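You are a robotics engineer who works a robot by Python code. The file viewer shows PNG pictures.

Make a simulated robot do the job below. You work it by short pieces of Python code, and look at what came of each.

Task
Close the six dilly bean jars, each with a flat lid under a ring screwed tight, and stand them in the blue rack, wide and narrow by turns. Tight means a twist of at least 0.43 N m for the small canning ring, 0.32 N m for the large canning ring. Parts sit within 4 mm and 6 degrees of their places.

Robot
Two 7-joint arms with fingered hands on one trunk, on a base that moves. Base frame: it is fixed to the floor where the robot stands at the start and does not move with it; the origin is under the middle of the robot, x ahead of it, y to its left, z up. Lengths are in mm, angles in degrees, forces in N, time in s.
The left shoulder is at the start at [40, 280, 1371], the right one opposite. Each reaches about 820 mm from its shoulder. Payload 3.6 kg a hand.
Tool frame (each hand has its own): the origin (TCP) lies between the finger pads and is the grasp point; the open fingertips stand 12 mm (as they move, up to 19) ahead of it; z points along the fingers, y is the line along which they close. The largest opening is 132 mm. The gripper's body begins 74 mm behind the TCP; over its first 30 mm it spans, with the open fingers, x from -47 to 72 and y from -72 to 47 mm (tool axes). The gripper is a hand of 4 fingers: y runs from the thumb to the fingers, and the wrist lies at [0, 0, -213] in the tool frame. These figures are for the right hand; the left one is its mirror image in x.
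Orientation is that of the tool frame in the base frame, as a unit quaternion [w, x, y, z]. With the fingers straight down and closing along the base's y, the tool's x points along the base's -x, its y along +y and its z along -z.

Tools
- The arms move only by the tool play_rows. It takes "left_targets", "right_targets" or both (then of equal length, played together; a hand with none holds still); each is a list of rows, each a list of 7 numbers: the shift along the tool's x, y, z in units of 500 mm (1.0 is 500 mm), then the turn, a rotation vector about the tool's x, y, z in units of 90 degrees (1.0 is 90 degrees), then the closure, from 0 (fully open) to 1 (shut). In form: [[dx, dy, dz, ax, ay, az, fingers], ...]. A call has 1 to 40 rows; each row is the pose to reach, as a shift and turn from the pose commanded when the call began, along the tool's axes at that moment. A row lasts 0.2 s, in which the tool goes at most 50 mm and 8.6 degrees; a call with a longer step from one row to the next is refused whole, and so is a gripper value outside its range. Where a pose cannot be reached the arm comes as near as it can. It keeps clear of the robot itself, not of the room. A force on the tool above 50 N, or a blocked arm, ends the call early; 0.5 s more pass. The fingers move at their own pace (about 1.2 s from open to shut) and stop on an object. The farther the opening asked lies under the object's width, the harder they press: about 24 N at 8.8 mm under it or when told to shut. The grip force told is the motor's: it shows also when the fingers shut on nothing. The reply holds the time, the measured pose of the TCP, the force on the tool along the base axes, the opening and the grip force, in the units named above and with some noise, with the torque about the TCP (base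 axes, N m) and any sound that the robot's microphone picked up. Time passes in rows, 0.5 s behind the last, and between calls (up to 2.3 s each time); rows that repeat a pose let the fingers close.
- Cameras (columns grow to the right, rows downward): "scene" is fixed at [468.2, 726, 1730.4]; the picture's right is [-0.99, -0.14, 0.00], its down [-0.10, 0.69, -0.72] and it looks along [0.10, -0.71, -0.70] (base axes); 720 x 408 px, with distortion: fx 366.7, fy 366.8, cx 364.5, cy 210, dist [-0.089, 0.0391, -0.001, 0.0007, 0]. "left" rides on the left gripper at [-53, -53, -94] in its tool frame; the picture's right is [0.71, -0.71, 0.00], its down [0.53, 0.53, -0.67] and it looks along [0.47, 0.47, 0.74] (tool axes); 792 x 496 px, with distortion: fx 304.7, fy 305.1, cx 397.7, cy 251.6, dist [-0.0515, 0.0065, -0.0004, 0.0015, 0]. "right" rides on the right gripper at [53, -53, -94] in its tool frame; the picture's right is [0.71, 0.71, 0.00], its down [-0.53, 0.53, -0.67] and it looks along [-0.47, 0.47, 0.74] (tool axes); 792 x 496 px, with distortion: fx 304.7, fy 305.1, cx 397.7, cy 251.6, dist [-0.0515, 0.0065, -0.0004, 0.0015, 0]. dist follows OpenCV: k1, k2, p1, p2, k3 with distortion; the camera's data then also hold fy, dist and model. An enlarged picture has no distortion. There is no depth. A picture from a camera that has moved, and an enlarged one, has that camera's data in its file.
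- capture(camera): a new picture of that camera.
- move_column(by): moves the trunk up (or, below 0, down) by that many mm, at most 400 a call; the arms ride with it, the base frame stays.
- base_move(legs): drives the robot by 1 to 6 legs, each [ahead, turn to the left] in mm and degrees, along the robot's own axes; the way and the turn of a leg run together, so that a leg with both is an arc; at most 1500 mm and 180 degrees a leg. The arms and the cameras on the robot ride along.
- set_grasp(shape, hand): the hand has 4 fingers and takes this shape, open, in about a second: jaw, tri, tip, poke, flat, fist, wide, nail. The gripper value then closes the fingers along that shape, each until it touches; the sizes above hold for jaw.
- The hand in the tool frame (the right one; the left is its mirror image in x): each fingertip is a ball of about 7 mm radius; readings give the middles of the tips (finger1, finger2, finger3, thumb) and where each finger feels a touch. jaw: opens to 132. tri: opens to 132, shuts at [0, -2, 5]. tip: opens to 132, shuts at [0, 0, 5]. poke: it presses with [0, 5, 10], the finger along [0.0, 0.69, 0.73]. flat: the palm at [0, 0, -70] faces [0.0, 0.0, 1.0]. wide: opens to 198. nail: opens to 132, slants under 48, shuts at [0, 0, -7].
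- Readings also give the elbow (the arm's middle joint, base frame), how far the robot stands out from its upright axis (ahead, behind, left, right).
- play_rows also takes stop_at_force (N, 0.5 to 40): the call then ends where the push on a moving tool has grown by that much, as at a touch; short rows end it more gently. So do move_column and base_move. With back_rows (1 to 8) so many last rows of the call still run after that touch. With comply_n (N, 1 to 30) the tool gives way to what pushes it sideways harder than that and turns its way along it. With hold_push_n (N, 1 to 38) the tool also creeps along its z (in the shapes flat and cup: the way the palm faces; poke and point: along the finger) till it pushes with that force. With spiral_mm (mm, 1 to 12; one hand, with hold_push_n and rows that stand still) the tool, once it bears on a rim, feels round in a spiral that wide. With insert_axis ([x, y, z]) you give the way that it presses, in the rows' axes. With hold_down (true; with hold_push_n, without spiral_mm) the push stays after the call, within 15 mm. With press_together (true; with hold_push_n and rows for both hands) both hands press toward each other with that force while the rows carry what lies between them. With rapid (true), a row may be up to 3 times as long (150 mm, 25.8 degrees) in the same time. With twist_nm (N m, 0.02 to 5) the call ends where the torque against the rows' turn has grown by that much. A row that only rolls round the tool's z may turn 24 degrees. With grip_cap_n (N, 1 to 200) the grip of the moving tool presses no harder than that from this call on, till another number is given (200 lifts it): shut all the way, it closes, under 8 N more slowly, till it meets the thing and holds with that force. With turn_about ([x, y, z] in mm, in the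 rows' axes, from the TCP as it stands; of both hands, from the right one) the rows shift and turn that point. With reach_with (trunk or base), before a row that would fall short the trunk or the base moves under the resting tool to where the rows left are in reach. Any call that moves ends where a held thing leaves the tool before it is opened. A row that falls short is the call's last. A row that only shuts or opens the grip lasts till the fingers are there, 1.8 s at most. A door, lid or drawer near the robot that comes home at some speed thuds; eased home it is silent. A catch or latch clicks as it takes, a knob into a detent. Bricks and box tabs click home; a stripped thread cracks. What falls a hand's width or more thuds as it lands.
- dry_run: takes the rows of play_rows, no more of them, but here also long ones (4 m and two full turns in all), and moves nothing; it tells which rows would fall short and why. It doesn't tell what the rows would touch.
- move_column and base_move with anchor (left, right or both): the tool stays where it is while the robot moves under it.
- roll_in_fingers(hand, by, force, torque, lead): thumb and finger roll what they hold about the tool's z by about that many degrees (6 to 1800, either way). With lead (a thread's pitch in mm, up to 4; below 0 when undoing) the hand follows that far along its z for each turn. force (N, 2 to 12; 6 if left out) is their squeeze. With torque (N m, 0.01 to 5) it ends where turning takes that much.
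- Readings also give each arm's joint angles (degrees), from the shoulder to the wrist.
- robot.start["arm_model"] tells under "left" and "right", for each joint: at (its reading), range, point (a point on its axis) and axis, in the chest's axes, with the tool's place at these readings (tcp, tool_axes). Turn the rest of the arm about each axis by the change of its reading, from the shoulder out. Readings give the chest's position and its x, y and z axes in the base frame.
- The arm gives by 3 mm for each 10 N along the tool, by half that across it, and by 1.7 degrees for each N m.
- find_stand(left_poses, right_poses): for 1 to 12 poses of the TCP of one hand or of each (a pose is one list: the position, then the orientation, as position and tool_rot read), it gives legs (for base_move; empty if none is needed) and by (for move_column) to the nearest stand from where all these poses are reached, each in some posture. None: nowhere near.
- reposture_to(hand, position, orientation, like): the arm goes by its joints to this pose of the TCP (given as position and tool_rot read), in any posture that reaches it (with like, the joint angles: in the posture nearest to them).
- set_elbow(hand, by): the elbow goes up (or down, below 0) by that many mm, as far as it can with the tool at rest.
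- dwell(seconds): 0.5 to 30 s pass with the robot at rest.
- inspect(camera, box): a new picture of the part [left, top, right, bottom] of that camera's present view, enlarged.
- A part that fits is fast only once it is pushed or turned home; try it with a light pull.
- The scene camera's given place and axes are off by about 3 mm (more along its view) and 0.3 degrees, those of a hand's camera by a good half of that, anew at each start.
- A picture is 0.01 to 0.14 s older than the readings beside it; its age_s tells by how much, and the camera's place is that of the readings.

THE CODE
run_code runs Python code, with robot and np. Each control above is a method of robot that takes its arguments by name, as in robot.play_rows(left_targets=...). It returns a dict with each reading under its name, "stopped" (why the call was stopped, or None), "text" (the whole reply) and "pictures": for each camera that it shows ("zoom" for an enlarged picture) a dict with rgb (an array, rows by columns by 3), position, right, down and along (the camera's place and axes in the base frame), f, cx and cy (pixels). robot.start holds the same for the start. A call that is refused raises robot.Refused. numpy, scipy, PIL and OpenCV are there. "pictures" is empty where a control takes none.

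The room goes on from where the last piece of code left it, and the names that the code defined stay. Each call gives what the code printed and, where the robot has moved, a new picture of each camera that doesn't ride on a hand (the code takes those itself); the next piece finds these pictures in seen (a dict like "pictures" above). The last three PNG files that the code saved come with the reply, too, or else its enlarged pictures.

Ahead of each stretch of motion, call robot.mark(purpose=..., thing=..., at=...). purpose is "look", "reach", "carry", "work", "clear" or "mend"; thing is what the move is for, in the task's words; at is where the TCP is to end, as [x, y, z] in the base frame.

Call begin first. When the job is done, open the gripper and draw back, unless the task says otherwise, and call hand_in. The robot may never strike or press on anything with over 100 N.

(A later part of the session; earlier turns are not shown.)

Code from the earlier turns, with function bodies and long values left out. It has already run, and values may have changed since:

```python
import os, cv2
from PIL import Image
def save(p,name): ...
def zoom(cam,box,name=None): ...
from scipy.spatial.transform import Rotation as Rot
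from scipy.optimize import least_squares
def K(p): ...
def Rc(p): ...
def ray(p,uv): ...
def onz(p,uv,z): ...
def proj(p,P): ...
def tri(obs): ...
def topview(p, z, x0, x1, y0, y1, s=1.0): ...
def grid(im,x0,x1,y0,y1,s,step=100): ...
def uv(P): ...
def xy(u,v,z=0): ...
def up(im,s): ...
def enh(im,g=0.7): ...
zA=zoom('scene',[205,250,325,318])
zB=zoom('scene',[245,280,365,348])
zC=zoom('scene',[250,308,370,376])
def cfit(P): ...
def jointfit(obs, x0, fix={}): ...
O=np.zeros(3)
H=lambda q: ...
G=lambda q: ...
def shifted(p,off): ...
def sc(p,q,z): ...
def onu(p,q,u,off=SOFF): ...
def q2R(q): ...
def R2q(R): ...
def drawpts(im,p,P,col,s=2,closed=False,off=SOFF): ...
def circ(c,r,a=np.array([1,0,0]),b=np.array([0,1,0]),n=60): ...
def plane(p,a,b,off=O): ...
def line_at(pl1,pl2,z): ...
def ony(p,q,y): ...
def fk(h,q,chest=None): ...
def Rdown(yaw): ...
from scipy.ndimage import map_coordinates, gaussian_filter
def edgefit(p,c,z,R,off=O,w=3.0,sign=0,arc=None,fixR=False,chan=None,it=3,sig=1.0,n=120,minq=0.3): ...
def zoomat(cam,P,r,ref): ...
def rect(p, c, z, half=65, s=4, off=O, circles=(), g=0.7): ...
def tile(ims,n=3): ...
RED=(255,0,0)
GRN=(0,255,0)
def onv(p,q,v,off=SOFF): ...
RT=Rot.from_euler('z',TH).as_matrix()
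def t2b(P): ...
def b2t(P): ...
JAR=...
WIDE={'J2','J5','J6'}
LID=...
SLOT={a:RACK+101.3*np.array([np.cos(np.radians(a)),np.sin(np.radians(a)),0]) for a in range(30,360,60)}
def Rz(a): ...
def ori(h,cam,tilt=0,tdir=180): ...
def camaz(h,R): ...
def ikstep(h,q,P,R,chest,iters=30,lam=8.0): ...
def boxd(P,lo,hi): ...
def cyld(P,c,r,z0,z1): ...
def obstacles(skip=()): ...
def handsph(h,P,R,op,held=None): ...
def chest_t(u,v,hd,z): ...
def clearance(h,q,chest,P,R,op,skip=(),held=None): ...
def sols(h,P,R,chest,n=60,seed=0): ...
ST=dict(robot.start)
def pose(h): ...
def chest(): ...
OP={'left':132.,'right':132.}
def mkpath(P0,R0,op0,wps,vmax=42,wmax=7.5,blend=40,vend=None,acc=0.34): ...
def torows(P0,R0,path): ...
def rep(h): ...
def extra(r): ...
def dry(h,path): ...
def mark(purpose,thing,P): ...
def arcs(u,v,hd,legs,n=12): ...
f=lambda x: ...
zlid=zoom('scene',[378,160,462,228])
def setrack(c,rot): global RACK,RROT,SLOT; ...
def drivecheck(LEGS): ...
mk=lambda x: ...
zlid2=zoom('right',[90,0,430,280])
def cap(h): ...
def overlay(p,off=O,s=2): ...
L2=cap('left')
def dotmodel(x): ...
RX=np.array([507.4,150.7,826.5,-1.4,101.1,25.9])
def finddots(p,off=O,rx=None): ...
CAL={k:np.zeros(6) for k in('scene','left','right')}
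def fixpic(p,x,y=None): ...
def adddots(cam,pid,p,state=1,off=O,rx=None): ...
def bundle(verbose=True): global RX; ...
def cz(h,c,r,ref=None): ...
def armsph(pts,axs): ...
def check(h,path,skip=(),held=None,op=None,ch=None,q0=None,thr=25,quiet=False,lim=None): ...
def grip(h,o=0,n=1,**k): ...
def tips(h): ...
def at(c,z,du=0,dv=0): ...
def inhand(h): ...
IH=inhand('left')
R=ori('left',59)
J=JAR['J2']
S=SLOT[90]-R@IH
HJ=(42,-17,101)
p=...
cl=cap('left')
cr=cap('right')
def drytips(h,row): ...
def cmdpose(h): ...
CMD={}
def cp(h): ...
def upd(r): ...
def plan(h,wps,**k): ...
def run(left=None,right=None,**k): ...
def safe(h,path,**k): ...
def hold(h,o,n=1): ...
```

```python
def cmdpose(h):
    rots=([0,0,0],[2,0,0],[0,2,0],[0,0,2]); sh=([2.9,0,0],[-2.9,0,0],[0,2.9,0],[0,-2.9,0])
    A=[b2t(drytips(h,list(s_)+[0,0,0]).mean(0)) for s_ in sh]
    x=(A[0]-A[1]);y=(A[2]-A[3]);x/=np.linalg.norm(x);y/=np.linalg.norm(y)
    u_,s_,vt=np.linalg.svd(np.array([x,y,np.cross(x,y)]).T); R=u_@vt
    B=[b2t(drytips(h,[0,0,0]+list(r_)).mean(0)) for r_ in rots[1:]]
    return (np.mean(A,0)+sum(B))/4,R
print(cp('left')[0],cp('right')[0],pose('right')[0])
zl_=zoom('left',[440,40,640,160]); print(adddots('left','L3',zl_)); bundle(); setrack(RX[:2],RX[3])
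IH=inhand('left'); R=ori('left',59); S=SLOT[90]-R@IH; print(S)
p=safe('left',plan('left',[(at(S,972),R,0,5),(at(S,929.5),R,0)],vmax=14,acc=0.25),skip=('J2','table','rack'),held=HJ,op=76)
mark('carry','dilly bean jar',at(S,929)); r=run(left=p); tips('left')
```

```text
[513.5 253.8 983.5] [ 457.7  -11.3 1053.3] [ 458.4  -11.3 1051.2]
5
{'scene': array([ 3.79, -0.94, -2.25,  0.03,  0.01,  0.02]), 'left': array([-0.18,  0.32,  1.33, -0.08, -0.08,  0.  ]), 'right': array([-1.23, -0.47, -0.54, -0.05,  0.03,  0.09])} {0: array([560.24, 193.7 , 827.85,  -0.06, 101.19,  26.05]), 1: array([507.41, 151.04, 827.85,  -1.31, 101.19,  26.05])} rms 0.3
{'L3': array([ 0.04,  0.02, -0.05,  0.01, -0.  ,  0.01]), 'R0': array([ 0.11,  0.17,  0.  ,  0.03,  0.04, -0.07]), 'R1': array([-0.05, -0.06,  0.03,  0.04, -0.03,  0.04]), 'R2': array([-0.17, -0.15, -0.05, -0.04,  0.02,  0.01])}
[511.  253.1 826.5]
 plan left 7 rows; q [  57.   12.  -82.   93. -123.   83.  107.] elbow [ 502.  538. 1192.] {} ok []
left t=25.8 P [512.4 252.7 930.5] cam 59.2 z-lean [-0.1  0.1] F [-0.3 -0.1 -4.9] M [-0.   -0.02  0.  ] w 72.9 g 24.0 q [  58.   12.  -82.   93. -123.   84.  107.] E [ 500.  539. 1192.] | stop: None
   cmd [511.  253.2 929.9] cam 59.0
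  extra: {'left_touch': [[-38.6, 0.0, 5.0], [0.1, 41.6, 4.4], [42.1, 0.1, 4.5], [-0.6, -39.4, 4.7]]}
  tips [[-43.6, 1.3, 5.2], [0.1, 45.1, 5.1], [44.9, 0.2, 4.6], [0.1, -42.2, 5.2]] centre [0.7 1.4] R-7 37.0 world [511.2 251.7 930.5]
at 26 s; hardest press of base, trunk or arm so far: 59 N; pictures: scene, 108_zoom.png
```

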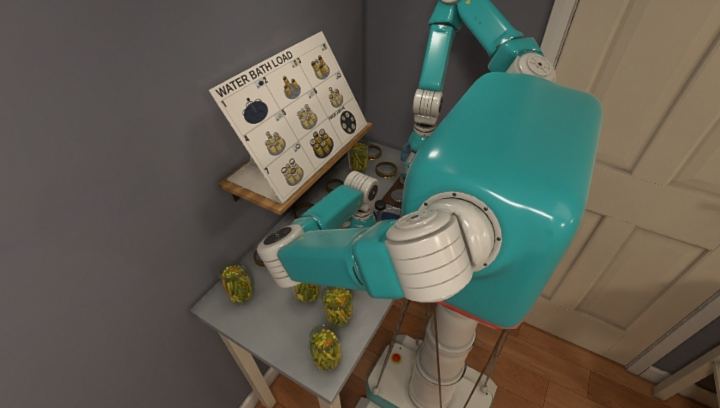

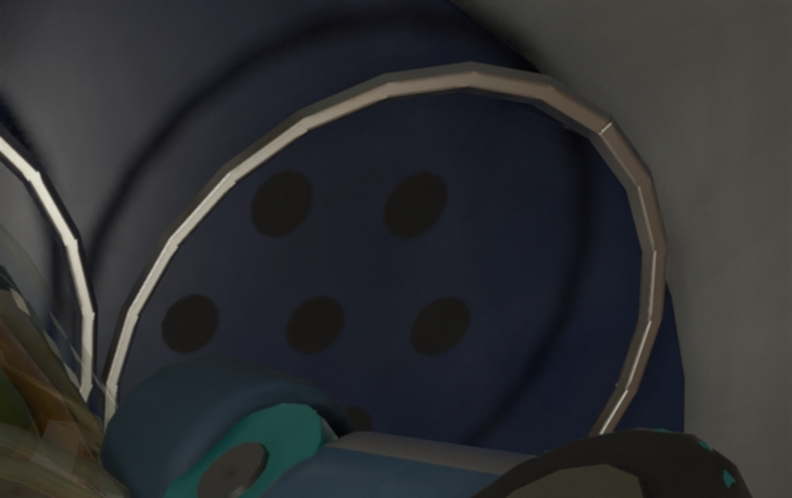

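```python
def fs(p): return fixpic(p,CAL['scene'])
ims=[]
for k,ps in (('J4',zC),('J5',zB),('J3',zA),('J1',zA)):
    c=JAR[k]; R_=40 if k in WIDE else 31.7
    ims.append(rect(fs(ps),t2b(c),c[2],48,5,O,[(t2b(c),R_,RED)]))
for k in ('J4','J5','J3','J1'):
    c=JAR[k]; R_=40 if k in WIDE else 31.7
    ims.append(rect(fixpic(L2,CAL['left']),t2b(c),c[2],48,5,O,[(t2b(c),R_,RED)]))
Image.fromarray(tile(ims,4)).save('a.png')
zlA=fixpic(zoom('right',[230,0,400,180]),CAL['right'])
for k in 'ABCDEF':
    R_=41.7 if k in 'ADE' else 33.5
    for nm,p in (('scene',fs(zlid)),('R1',fixpic(zlid2,CAL['right'])),('now',zlA)):
        try:
            f=edgefit(p,t2b(LID[k]),839.5,R_,w=4,sign=-1,chan=(-0.3,0,1)); print(k,nm,b2t(f['c']),round(f['R'],1),f['n'],round(f['rms'],2))
        except Exception as e: pass
```

```text
A scene [451.3 -89.3 839.5] 42.1 99 0.13
A R1 [451.6 -88.9 839.5] 41.8 100 0.11
A now [450.2 -88.4 839.5] 41.8 84 0.06
B scene [546.2 -86.3 839.5] 33.7 116 0.15
B R1 [546.7 -85.8 839.5] 33.5 89 0.18
B now [544.8 -85.5 839.5] 33.5 87 0.13
C scene [ 454.  -187.4  839.5] 33.7 82 0.14
C R1 [ 454.4 -187.1  839.5] 33.6 92 0.09
C now [ 452.8 -186.4  839.5] 33.5 34 0.04
D scene [ 551.5 -189.7  839.5] 42.0 112 0.16
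D R1 [ 552.2 -189.1  839.5] 41.8 55 0.13
D now [ 550.  -188.7  839.5] 41.7 31 0.12
E scene [ 451.2 -289.7  839.5] 42.0 82 0.16
E R1 [ 451.9 -289.7  839.5] 42.0 72 0.11
numpy/_core/fromnumeric.py:3860: RuntimeWarning: Mean of empty slice.
  return _methods._mean(a, axis=axis, dtype=dtype,
numpy/_core/_methods.py:144: RuntimeWarning: invalid value encountered in scalar divide
  ret = ret.dtype.type(ret / rcount)
E now [ 452.9 -290.1  839.5] 41.7 0 nan
F scene [ 553.1 -285.5  839.5] 33.7 108 0.12
F R1 [ 554.3 -285.2  839.5] 33.7 80 0.07
F now [ 553.2 -286.8  839.5] 33.5 0 nan
at 26 s; hardest press of base, trunk or arm so far: 59 N; pictures: a.png
```

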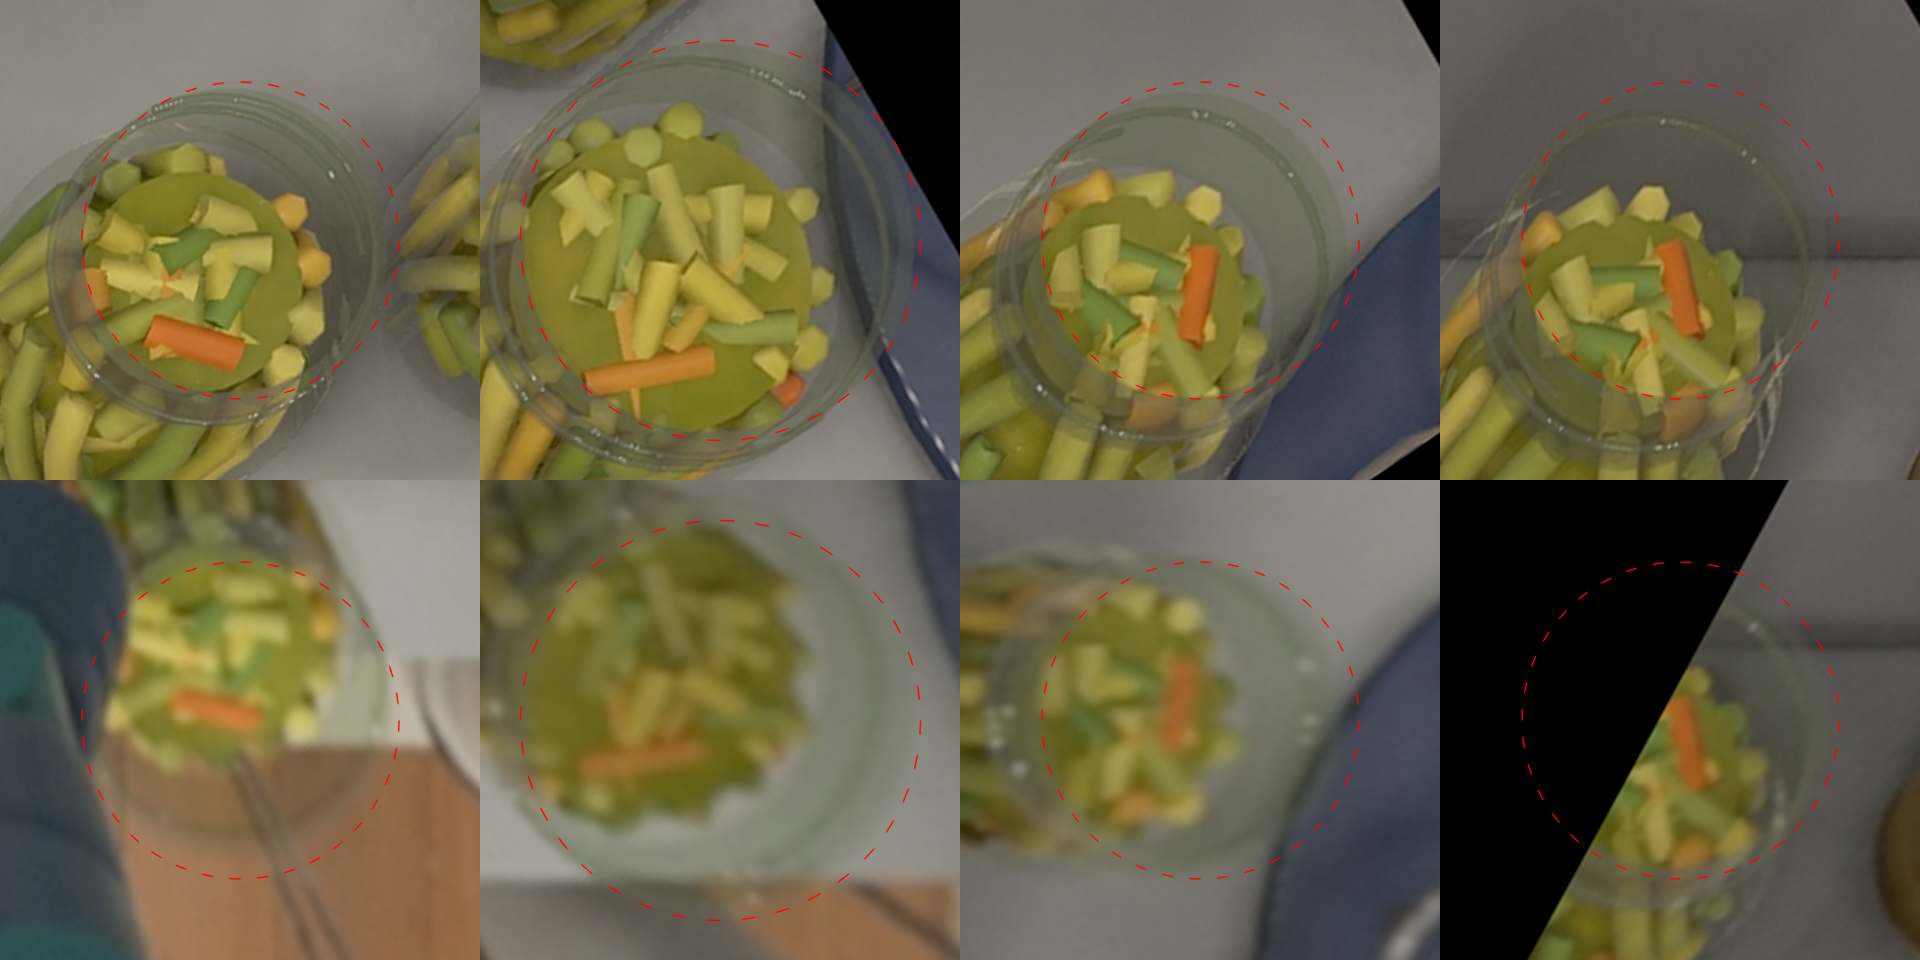

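```python
JAR['J4']=np.array([442.8,548.7,946]);JAR['J3']=np.array([598.2,415,946]);JAR['J1']=np.array([765.5,515,946]);JAR['J5']=np.array([480,432.8,940.])
for k,c in dict(A=(451,-88.7),B=(545.8,-85.8),C=(453.7,-187),D=(551.3,-189.2),E=(451.5,-289.7),F=(553.6,-285.4)).items(): LID[k]=np.array([*c,839.3])
P0,R0_=cp('left'); P1=P0-[0,0,1.5]
mark('clear','dilly bean jar',P1)
run(left=[(P1,R0_,0),(P1,R0_,96)])
JAR['J2']=at(SLOT[90],947.5)
Rl=ori('left',59); Rr=ori('right',180)
pl=plan('left',[(at(P1,985),Rl,96,25),(at(JAR['J4'],985,15,-40),Rl,96),(at(JAR['J4'],972),Rl,94)])
pr=plan('right',[(at(LID['A'],900),Rr,102),(at(LID['A'],843.5),Rr,102)],vmax=34)
safe('left',pl,skip=('J2',)); safe('right',pr,skip=('lidA','table'),lim={'lidB':4,'lidC':4})
mark('reach','flat lid',pr[-1][0]); run(left=pl,right=pr)
cr=cap('right'); Image.fromarray(overlay(fixpic(cr,CAL['right']))).save('a.png')
cl=cap('left'); Image.fromarray(overlay(fixpic(cl,CAL['left']))).save('b.png')
```

```text
left t=27.3 P [510.2 253.2 928.6] cam 59.3 z-lean [-0.1  0.1] F [-0.6 -0.1  0.2] M [-0.    0.03  0.02] w 94.7 g 0.1 q [  57.   12.  -82.   93. -123.   83.  107.] E [ 503.  539. 1191.] | stop: None
   cmd [511.  253.3 928. ] cam 59.0
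 plan left 11 rows; q [  44.   71.  -82.  138. -128.   73.   97.] elbow [ 387.  813. 1288.] {'knob': (24, 'finger', 1), 'J4': (15, 'finger', 9), 'J5': (22, 'finger', 9)} ok []
 plan right 9 rows; q [  67.   57. -133.  111.   38.  -33.   54.] elbow [ 455. -226. 1311.] {'lidB': (23, 'finger', 8)} ok []
left t=30.4 P [443.2 548.2 972.4] cam 59.3 z-lean [-0.1  0.1] F [ 0.3 -0.1 -0.1] M [ 0.01 -0.01  0.01] w 95.1 g 0.1 q [  44.   71.  -82.  138. -128.   73.   97.] E [ 390.  814. 1290.] | stop: None
   cmd [442.9 548.4 972. ] cam 59.0
right t=30.4 P [450.7 -87.  844.5] cam 180.0 z-lean [0.  0.2] F [-0.3 -0.1  0.4] M [-0.02 -0.01  0.02] w 101.8 g 0.1 q [  60.   62. -122.  112.   42.  -38.   44.] E [ 428. -248. 1297.] | stop: None
   cmd [451.  -88.6 843.9] cam -180.0
at 30 s; hardest press of base, trunk or arm so far: 59 N; pictures: scene, a.png, b.png
```

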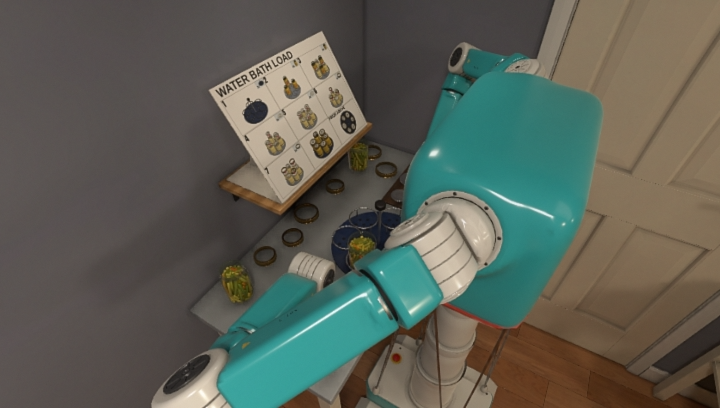

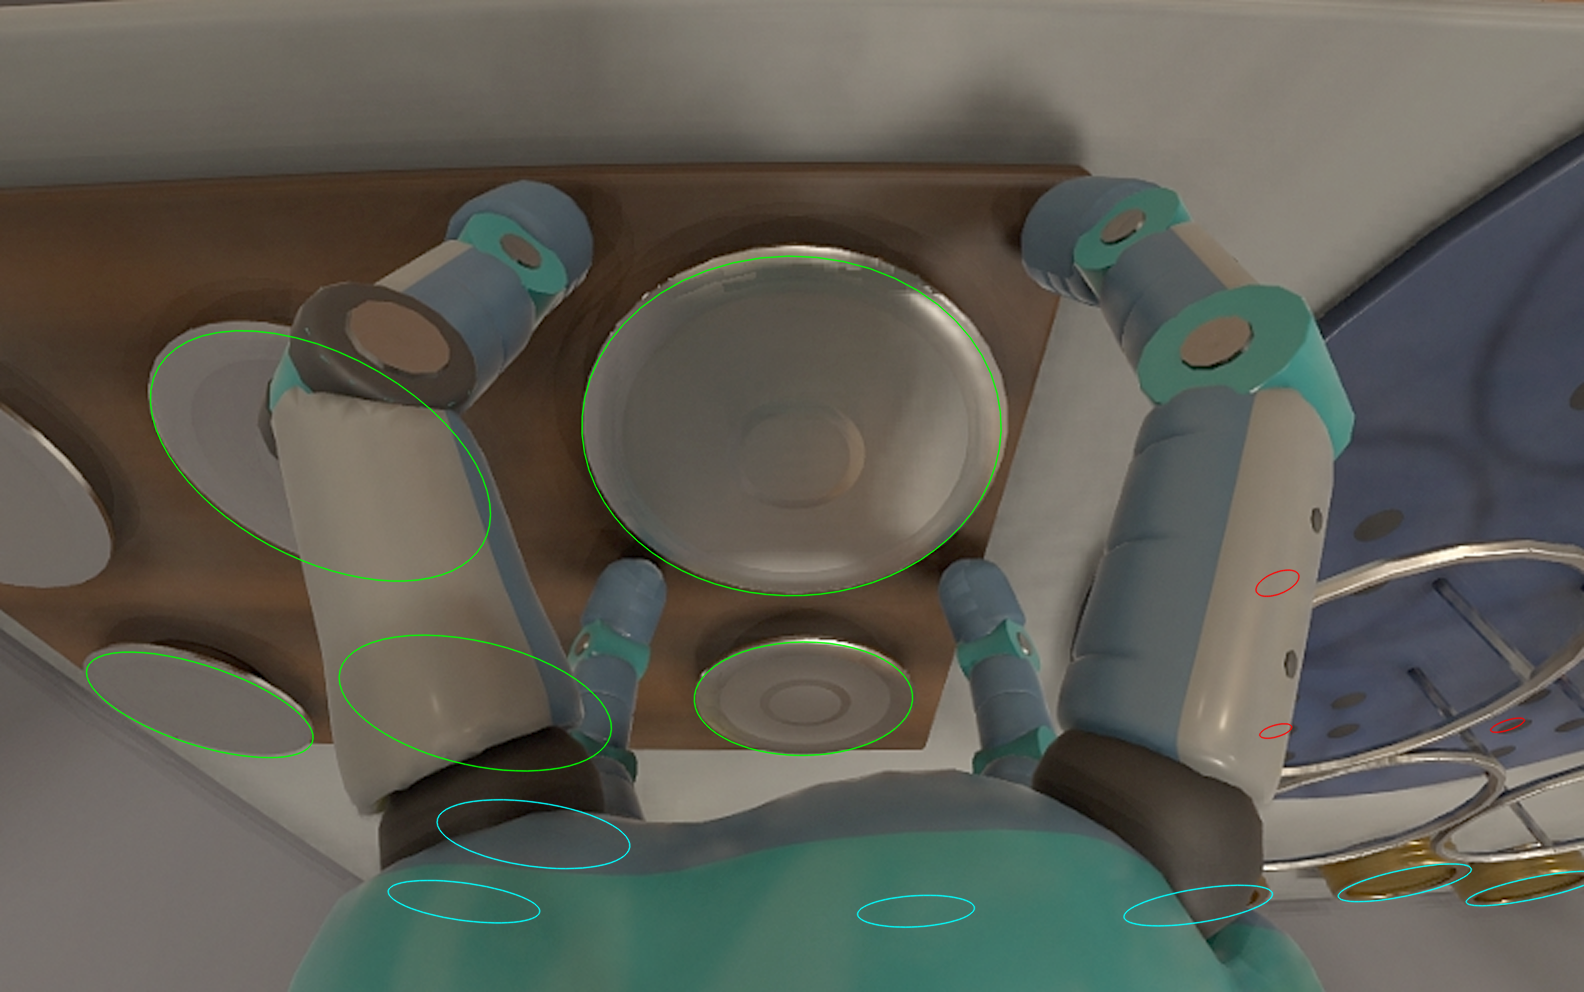

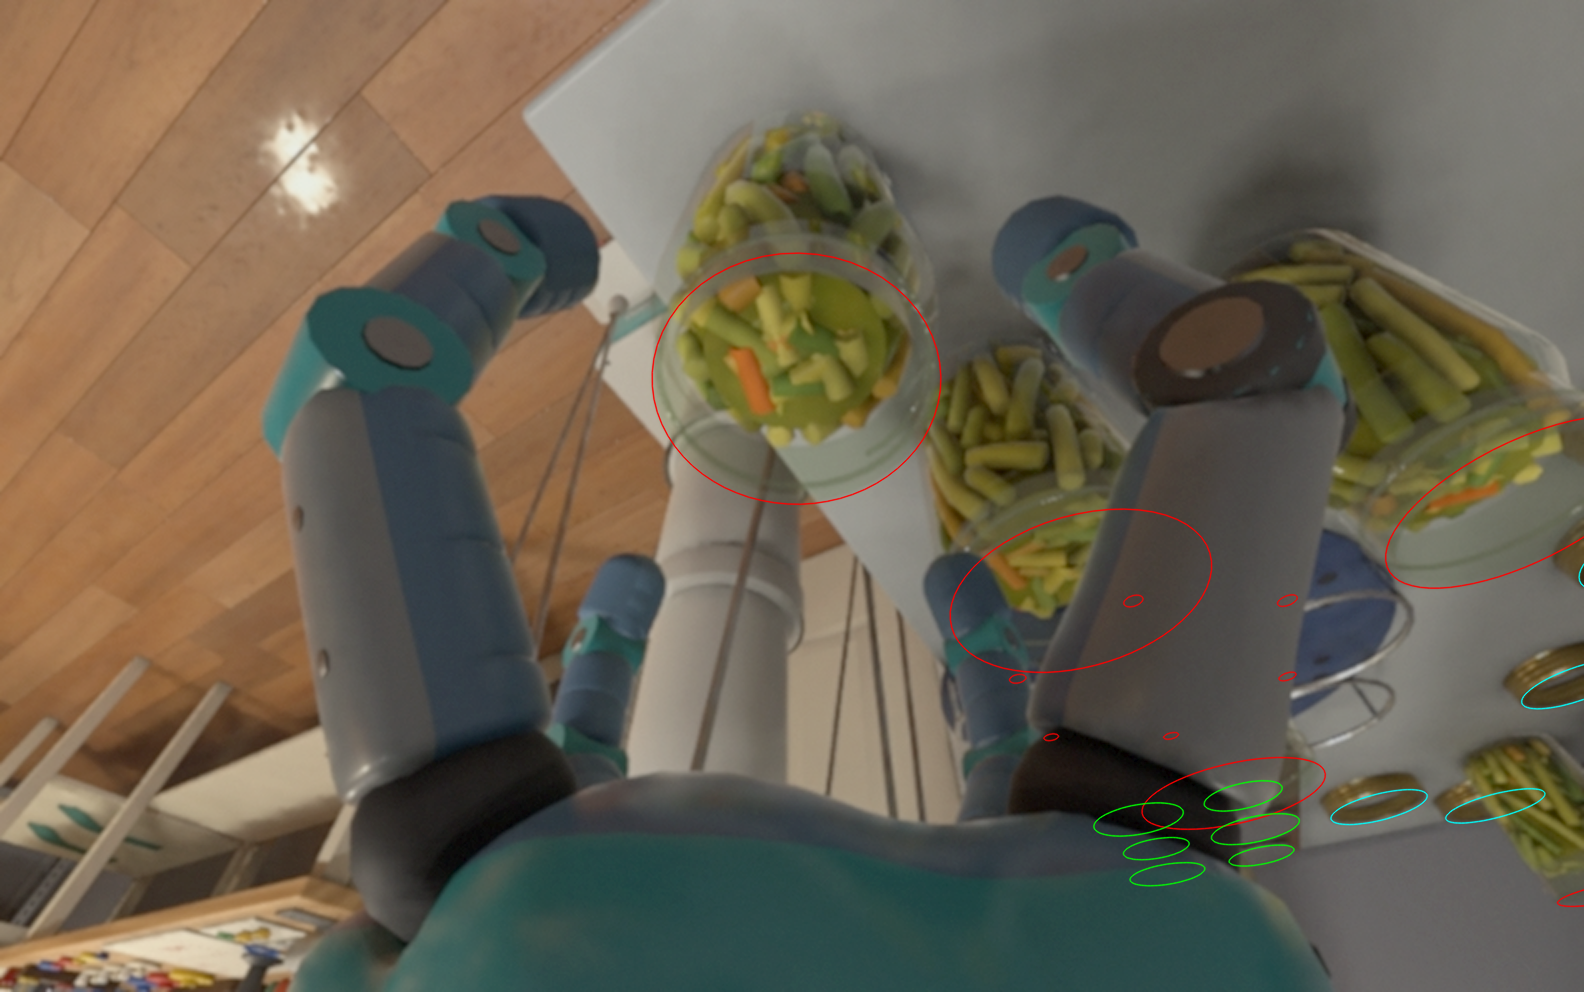

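```python
def totool(h,p):
    """the picture with its camera given in tool axes (z flipped so that 'up' is positive, origin at the TCP, base yaw kept)"""
    s=1 if h=='right' else -1; P,R=pose(h); return fixpic(p,CAL[h])
def fitlid(p,c,R_,zs,w=3,**k):
    out=[]
    for z in zs:
        f=edgefit(p,c,z,R_,w=w,sign=-1,chan=(-0.3,0,1),**k); out.append(f); print('  z',z,b2t(f['c']),'R %.2f'%f['R'],f['n'],'%.2f'%f['rms'])
    return out
pz=cz('right',LID['A'],50,cr); fitlid(pz,t2b(LID['A']),41.8,(836,837.5,839,840.5))
Image.fromarray(enh(up(pz['rgb'],1.6))).save('a.png')
pz2=fixpic(zoom('right',[330,300,480,400]),CAL['right']); Image.fromarray(enh(up(pz2['rgb'],1.6))).save('b.png')
```

```text
z 836 [452.3 -87.9 836. ] R 43.38 114 0.06
  z 837.5 [451.2 -87.9 837.5] R 42.73 114 0.06
  z 839 [450.  -87.9 839. ] R 42.08 114 0.06
  z 840.5 [448.9 -87.9 840.5] R 41.44 114 0.06
at 30 s; hardest press of base, trunk or arm so far: 59 N; pictures: a.png, b.png
```

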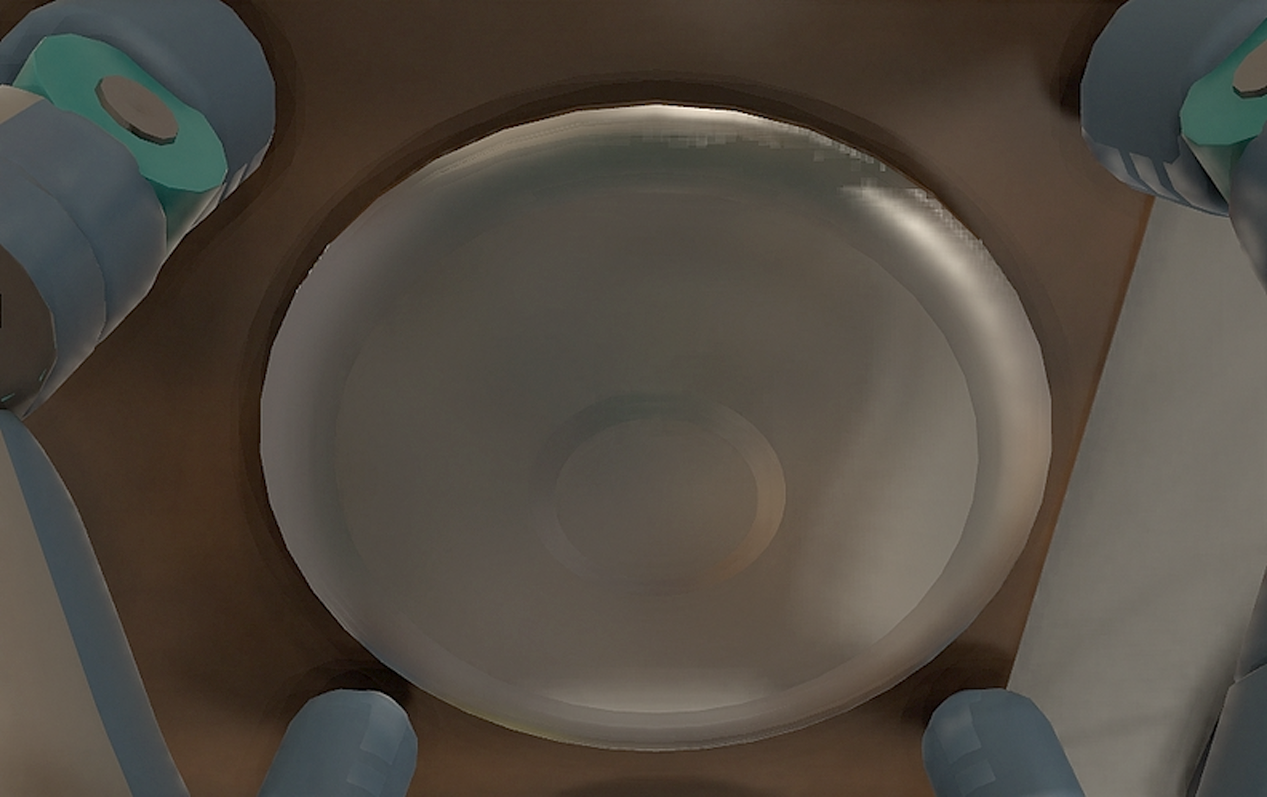

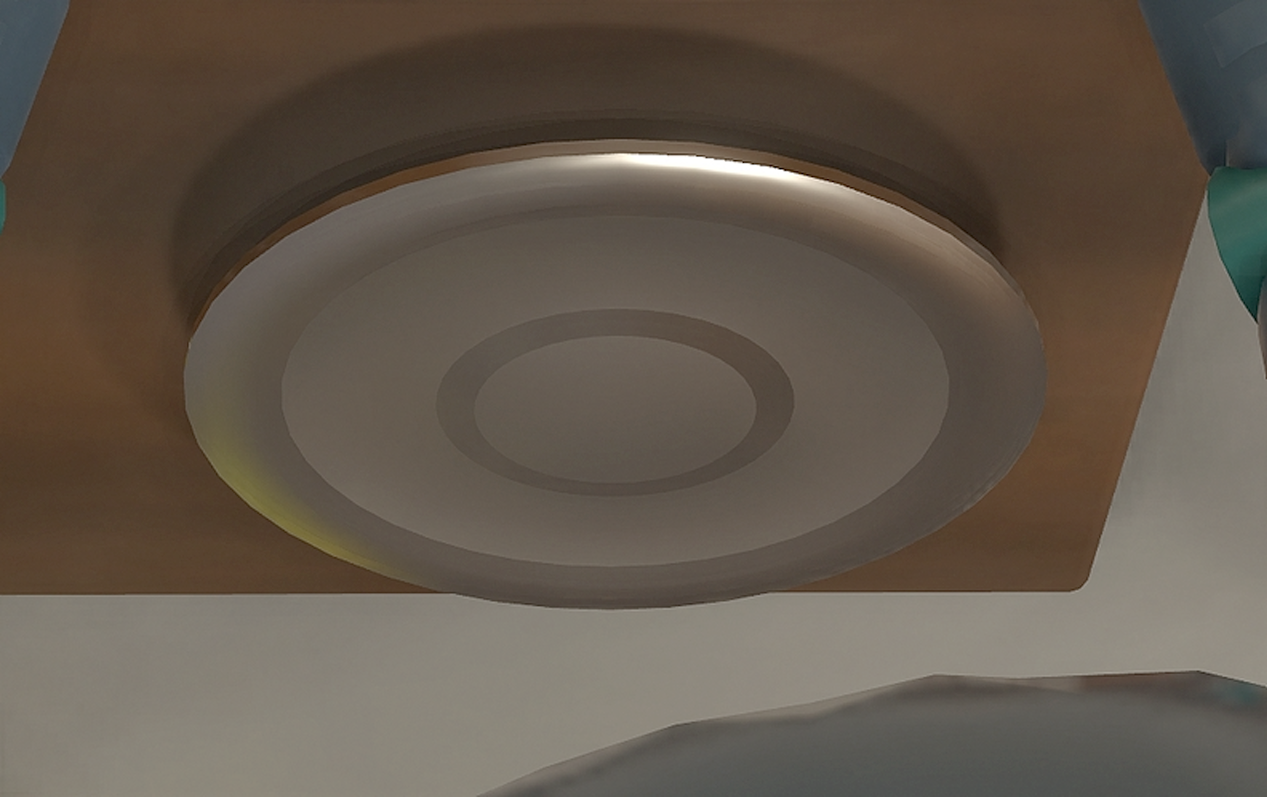

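```python
P0,R0_=cp('right'); P1=P0+[-1,-0.6,-1.8]
mark('reach','flat lid',P1)
r=run(right=[(P1,R0_,92),(P1,R0_,0)],grip_cap_n=9); tips('right')
cr=cap('right'); pz=cz('right',LID['A'],50,cr); fitlid(pz,t2b(LID['A']),41.8,(838,840))
Image.fromarray(enh(up(cr['rgb'],1.6))).save('a.png')
```

```text
right t=32.1 P [449.2 -87.9 843. ] cam 180.0 z-lean [-0.1  0.1] F [-0.3  0.2  0.2] M [ 0.02 -0.05  0.  ] w 66.6 g 8.8 q [  60.   62. -122.  112.   41.  -38.   44.] E [ 432. -249. 1298.] | stop: None
   cmd [450.1 -89.1 842. ] cam -180.0
  extra: {'right_touch': [None, None, None, [0.3, -37.1, 2.9]]}
  tips [[35.3, 0.0, 4.2], [0.2, 34.8, 3.6], [-34.9, 0.3, 4.1], [-0.2, -42.2, 5.2]] centre [ 0.2 -3.9] R-7 29.9 world [446.4 -90.5 843. ]
  z 838 [451.5 -88.7 838. ] R 40.86 39 0.20
  z 840 [453.3 -88.5 840. ] R 41.08 33 0.16
at 32 s; hardest press of base, trunk or arm so far: 59 N; pictures: scene, a.png
```

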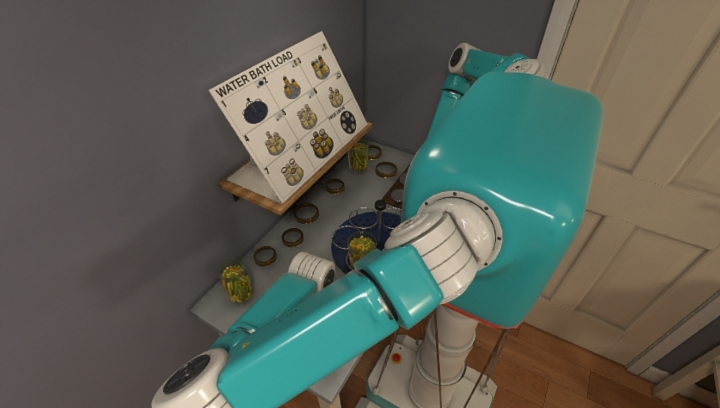

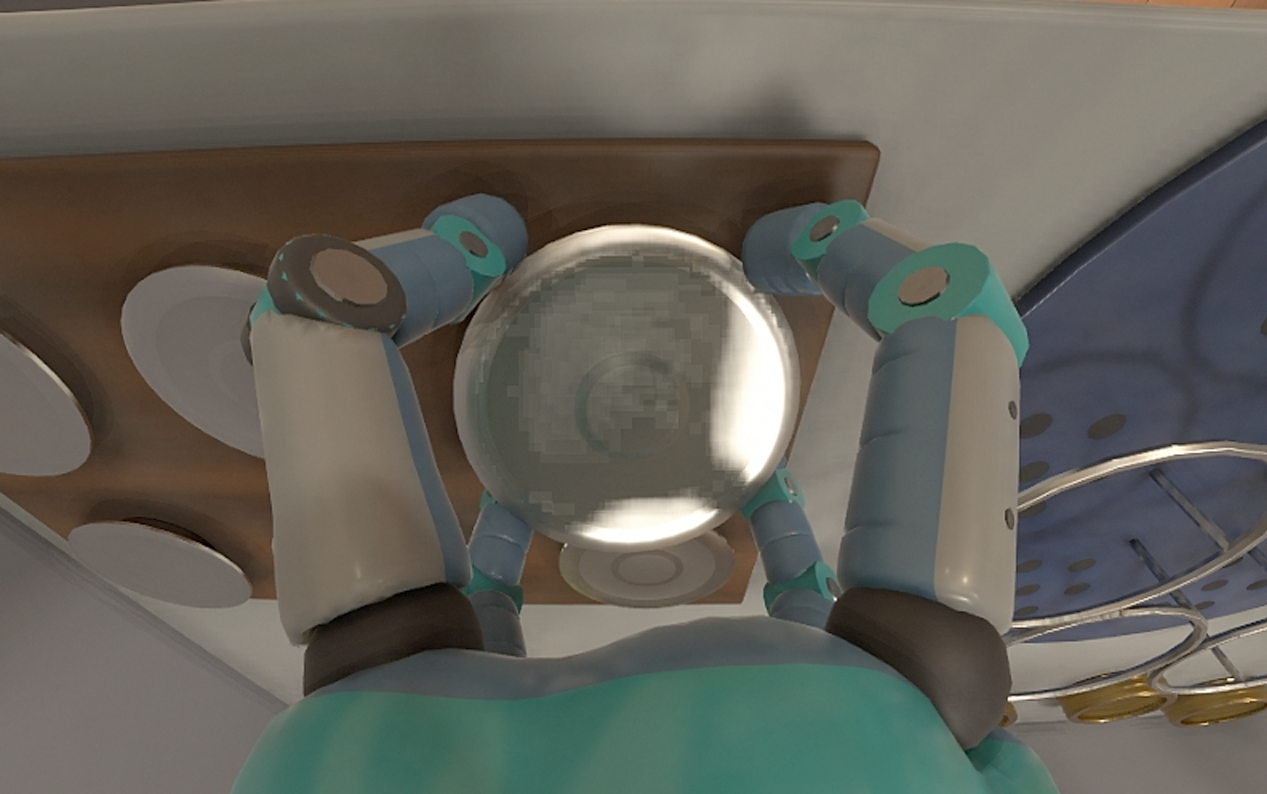

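```python
P0,R0_=cp('right'); mark('mend','flat lid',P0)
r=run(right=[(P0,R0_,o) for o in (70,76,82,88,94,100)]); tips('right')
cr=cap('right'); pz=cz('right',LID['A'],54,cr); fitlid(pz,t2b(LID['A']),41.8,(838,840),w=6)
Image.fromarray(overlay(fixpic(cr,CAL['right']))).save('a.png')
```

```text
right t=35.2 P [449.2 -87.9 843. ] cam 180.0 z-lean [-0.1  0.1] F [ 0.4 -0.2  0.3] M [-0.01 -0.02  0.07] w 96.4 g 0.0 q [  60.   62. -122.  112.   41.  -38.   44.] E [ 432. -249. 1298.] | stop: None
   cmd [450.2 -89.1 842. ] cam -180.0
  extra: {'left_mean force': [0.02, 0.13, -0.07], 'right_mean force': [-0.19, 0.04, 0.1]}
  tips [[57.1, -0.6, 5.2], [-0.6, 55.3, 5.2], [-56.6, -0.3, 5.0], [0.6, -56.5, 5.4]] centre [ 0.3 -0.6] R-7 49.4 world [448.6 -88.2 843. ]
  z 838 [451.1 -86.2 838. ] R 42.61 109 0.06
  z 840 [449.5 -86.3 840. ] R 41.74 110 0.07
at 35 s; hardest press of base, trunk or arm so far: 59 N; pictures: scene, a.png
```

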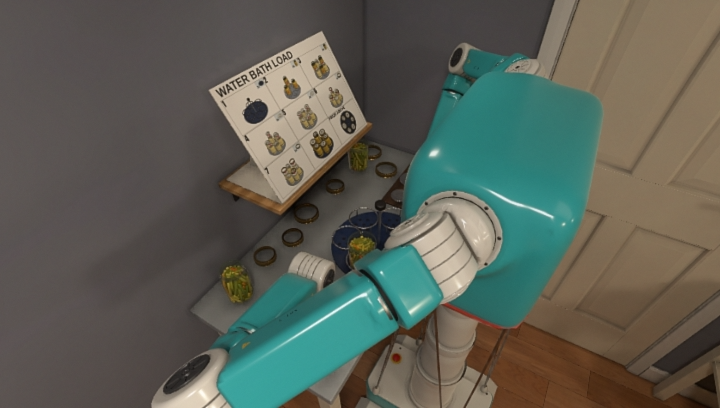

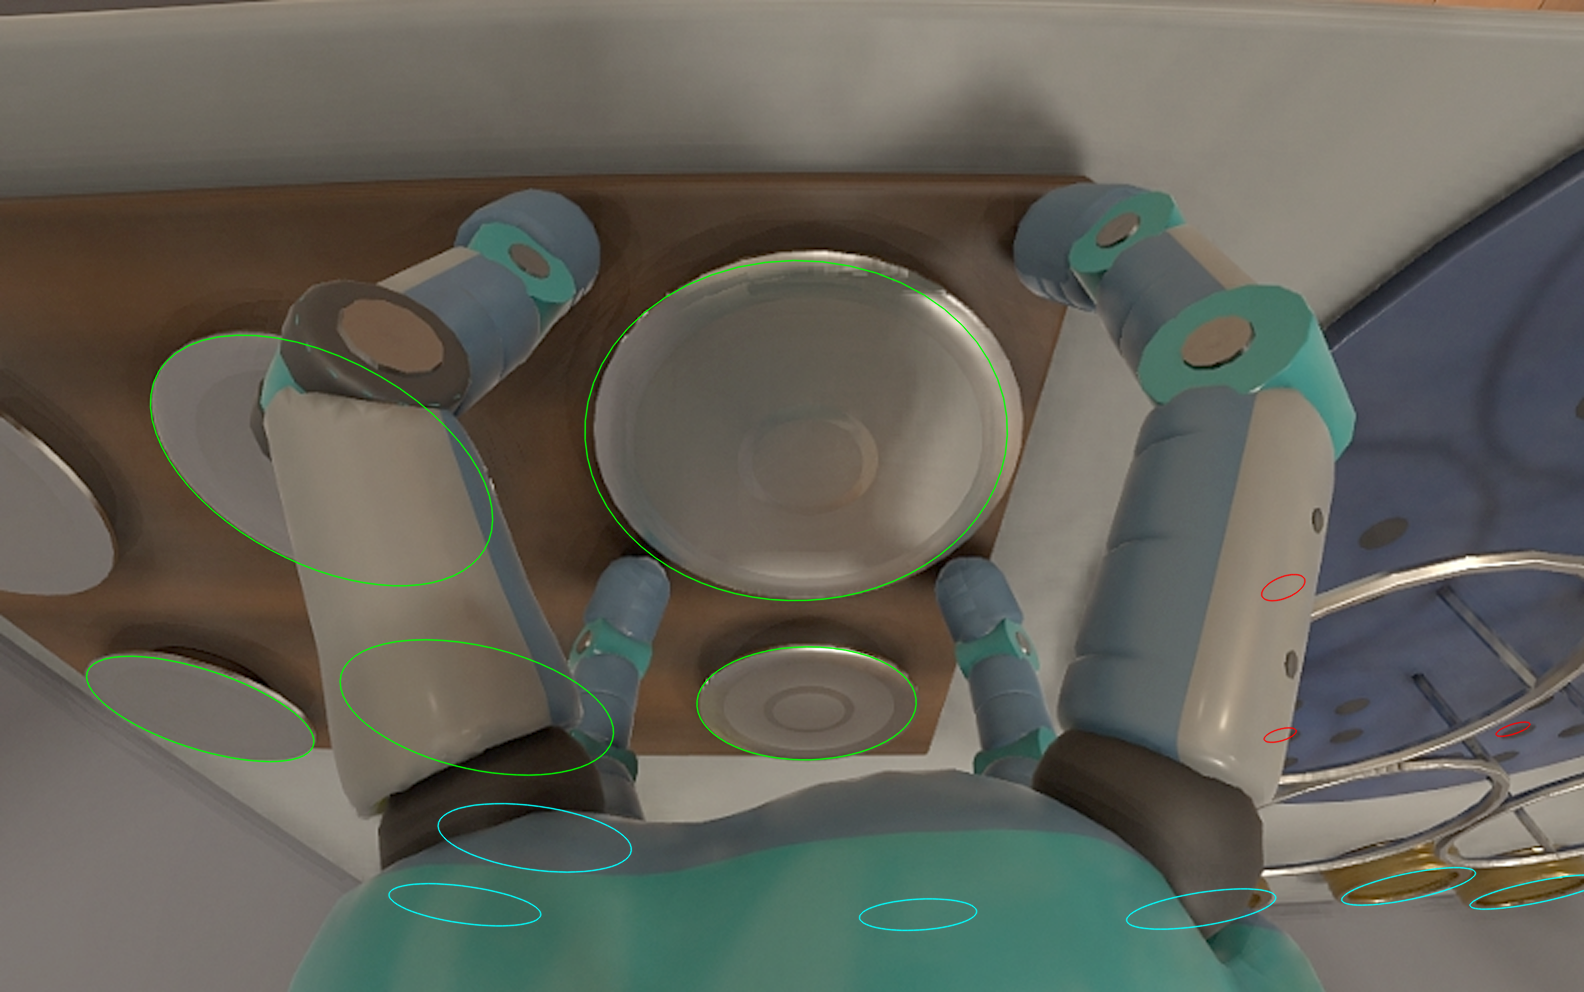

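```python
P0,R0_=cp('right'); P1=P0+[0.7,1.7,0.8]; mark('reach','flat lid',P1)
r=run(right=[(P1,R0_,92),(P1,R0_,86),(P1,R0_,80)],grip_cap_n=5); tips('right')
cr=cap('right'); pz=cz('right',LID['A'],54,cr); fitlid(pz,t2b(LID['A']),41.8,(838,840),w=4)
Image.fromarray(enh(up(cr['rgb'],1.6))).save('a.png')
```

```text
right t=37.2 P [450.4 -86.4 843.4] cam 180.0 z-lean [-0.1  0.1] F [ 0.4 -0.5  0.3] M [0.03 0.03 0.  ] w 81.1 g 0.1 q [  60.   62. -122.  112.   42.  -38.   44.] E [ 432. -245. 1300.] | stop: stopped in row 3 (right hand): the held thing left the tool; the commanded pose is now the measured one
   cmd [450.4 -86.6 842. ] cam 180.0
  extra: {'left_mean force': [0.42, 0.03, 0.1], 'right_mean force': [0.01, 0.2, -0.19], 'stopped in row 3 (right hand)': 'the held thing left the tool; the commanded pose is now the measured one'}
  tips [[47.9, -0.4, 6.4], [0.0, 46.1, 4.5], [-48.2, 0.3, 5.1], [-0.3, -46.4, 6.1]] centre [-0.2 -0.1] R-7 40.2 world [450.4 -86.6 843.4]
  z 838 [452.  -85.6 838. ] R 43.34 52 0.19
  z 840 [448.7 -86.4 840. ] R 40.87 47 0.19
at 37 s; hardest press of base, trunk or arm so far: 59 N; pictures: scene, a.png
```

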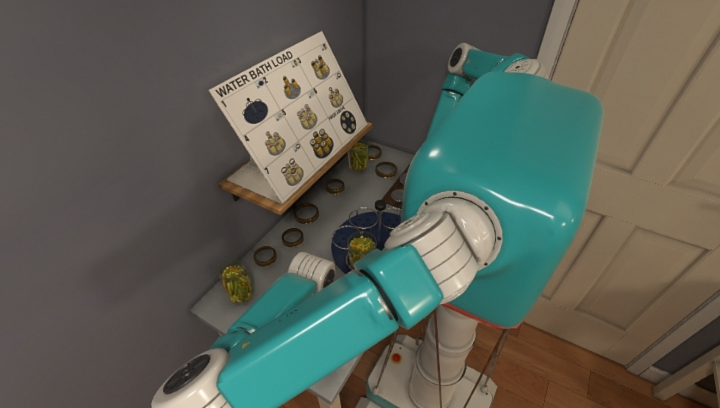

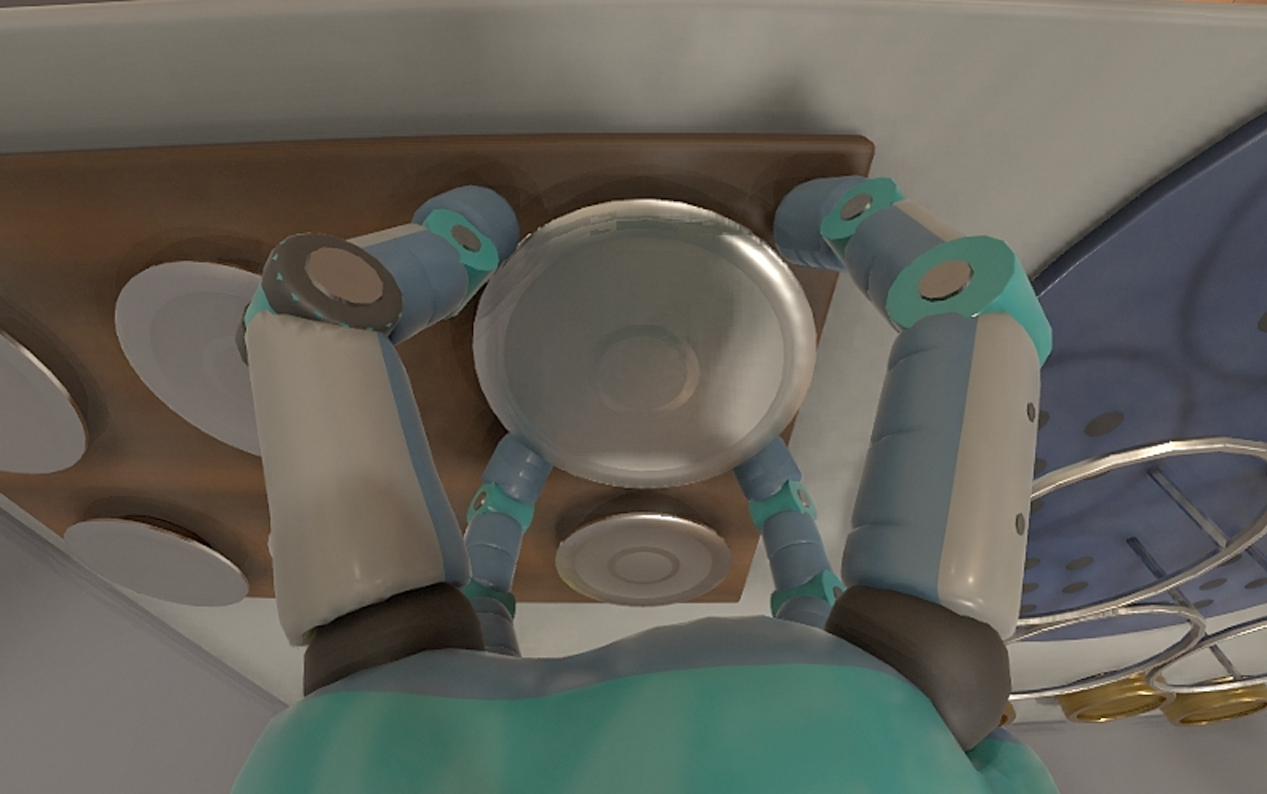

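```python
def toolcam(h,p):
    """picture with the camera's pose in tool axes"""
    P,R=pose(h); q=fixpic(p,CAL[h]); d=dict(q); M=RT@R
    d['position']=M.T@(np.array(q['position'])-t2b(P)); d['right'],d['down'],d['along']=(M.T@Rc(q)).T; return d
tc=toolcam('right',cr); print(tc['position'],tc['along'])
def onplane(p,q,ax,val):
    v=ray(p,q)[0];o=np.array(p['position']); return o+v*((val-o[ax])/v[ax])
for nm,pts in (('op81',[(858,207),(947,280),(467,237),(348,275)]),('op66',[(823,228),(924,285),(475,245),(349,278)]),('op97',np.array([(1118,229),(1217,342),(528,261),(391,335)])*.8),('op132',np.array([(584,97),(597,173),(224,97),(220,173)])*1.6)):
    q=np.array(pts)/1.6; print(nm,[onplane(tc,q[0],1,-8),onplane(tc,q[1],1,-8.5),onplane(tc,q[2],0,8),onplane(tc,q[3],0,8.5)])
def circ3(x,R_,n=90):
    t=np.linspace(0,2*np.pi,n,endpoint=False); M=Rot.from_rotvec(np.radians([x[3],x[4],0])).as_matrix()
    d=np.c_[np.cos(t),np.sin(t),0*t]@M.T; return np.array(x[:3])+R_*d,d
def fit3(p,x,R_,ws=(4,2,1,0.7),chan=(-0.3,0,1),sign=0,sig=1.0,show=None,prior=None):
    g=gaussian_filter(p['rgb'].astype(float)@np.array(chan,float),sig); x=np.array(x,float); Hh,Ww=g.shape
    for w in ws:
        C,d=circ3(x,R_,120); rs=np.arange(-w,w+.01,.04); P=C[:,None]+d[:,None]*rs[None,:,None]
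        q=proj(p,P.reshape(-1,3)); val=map_coordinates(g,[q[:,1],q[:,0]],order=3,mode='nearest').reshape(120,-1); dd=np.gradient(val,axis=1); dd=np.abs(dd) if sign==0 else sign*dd
        j=dd.argmax(1); ok=(j>0)&(j<len(rs)-1); E=q.reshape(120,-1,2)[np.arange(120),j][ok]; Vv=ray(p,E); o=np.array(p['position'])
        def f(x):
            n=Rot.from_rotvec(np.radians([x[3],x[4],0])).as_matrix()[:,2]; X=o+Vv*(((x[:3]-o)@n)/(Vv@n))[:,None]
            return np.linalg.norm(X-x[:3],axis=1)-R_
        s=least_squares(f,x,loss='cauchy',f_scale=0.15); x=s.x
    inl=np.abs(s.fun)<0.25
    if show:
        im=enh(up(p['rgb'],1.5)); drawpts(im,p,circ3(x,R_)[0],RED,1.5,True,O)
        for e in E[inl]: cv2.circle(im,(int(e[0]*1.5),int(e[1]*1.5)),2,GRN,-1)
        Image.fromarray(im).save(show)
    return x,int(inl.sum()),float(np.sqrt(np.mean(s.fun[inl]**2)))
def handzoom(h,c=(0,0,3),r=52):
    ref=toolcam(h,cap(h)); return toolcam(h,zoomat(h,np.array(c,float),r,ref))
hz=handzoom('right'); print(fit3(hz,[0,0,2,0,0],41.8,show='a.png'))
```

```text
[ 53.6 -54.8 -94. ] [-0.5  0.5  0.7]
op81 [array([ 58.9,  -8. , -13.3]), array([ 60.6,  -8.5, -41.2]), array([  8., -51., -12.]), array([  8.5, -60.4, -39.3])]
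op66 [array([ 52.8,  -8. , -11.6]), array([ 58.4,  -8.5, -39.6]), array([  8. , -49.2, -12.5]), array([  8.5, -60.1, -39.7])]
op97 [array([ 65. ,  -8. , -14.4]), array([ 63. ,  -8.5, -42.8]), array([  8. , -59.1, -13.8]), array([  8.5, -63.6, -41.8])]
op132 [array([ 71.3,  -8. , -15. ]), array([ 61.4,  -8.5, -41.5]), array([  8. , -70.9, -12.8]), array([  8.5, -59.9, -39.1])]
(array([ 1.2, -0.2,  0.4, -4. , -1.1]), 104, 0.07166138652015323)
at 37 s; hardest press of base, trunk or arm so far: 59 N; pictures: a.png
```

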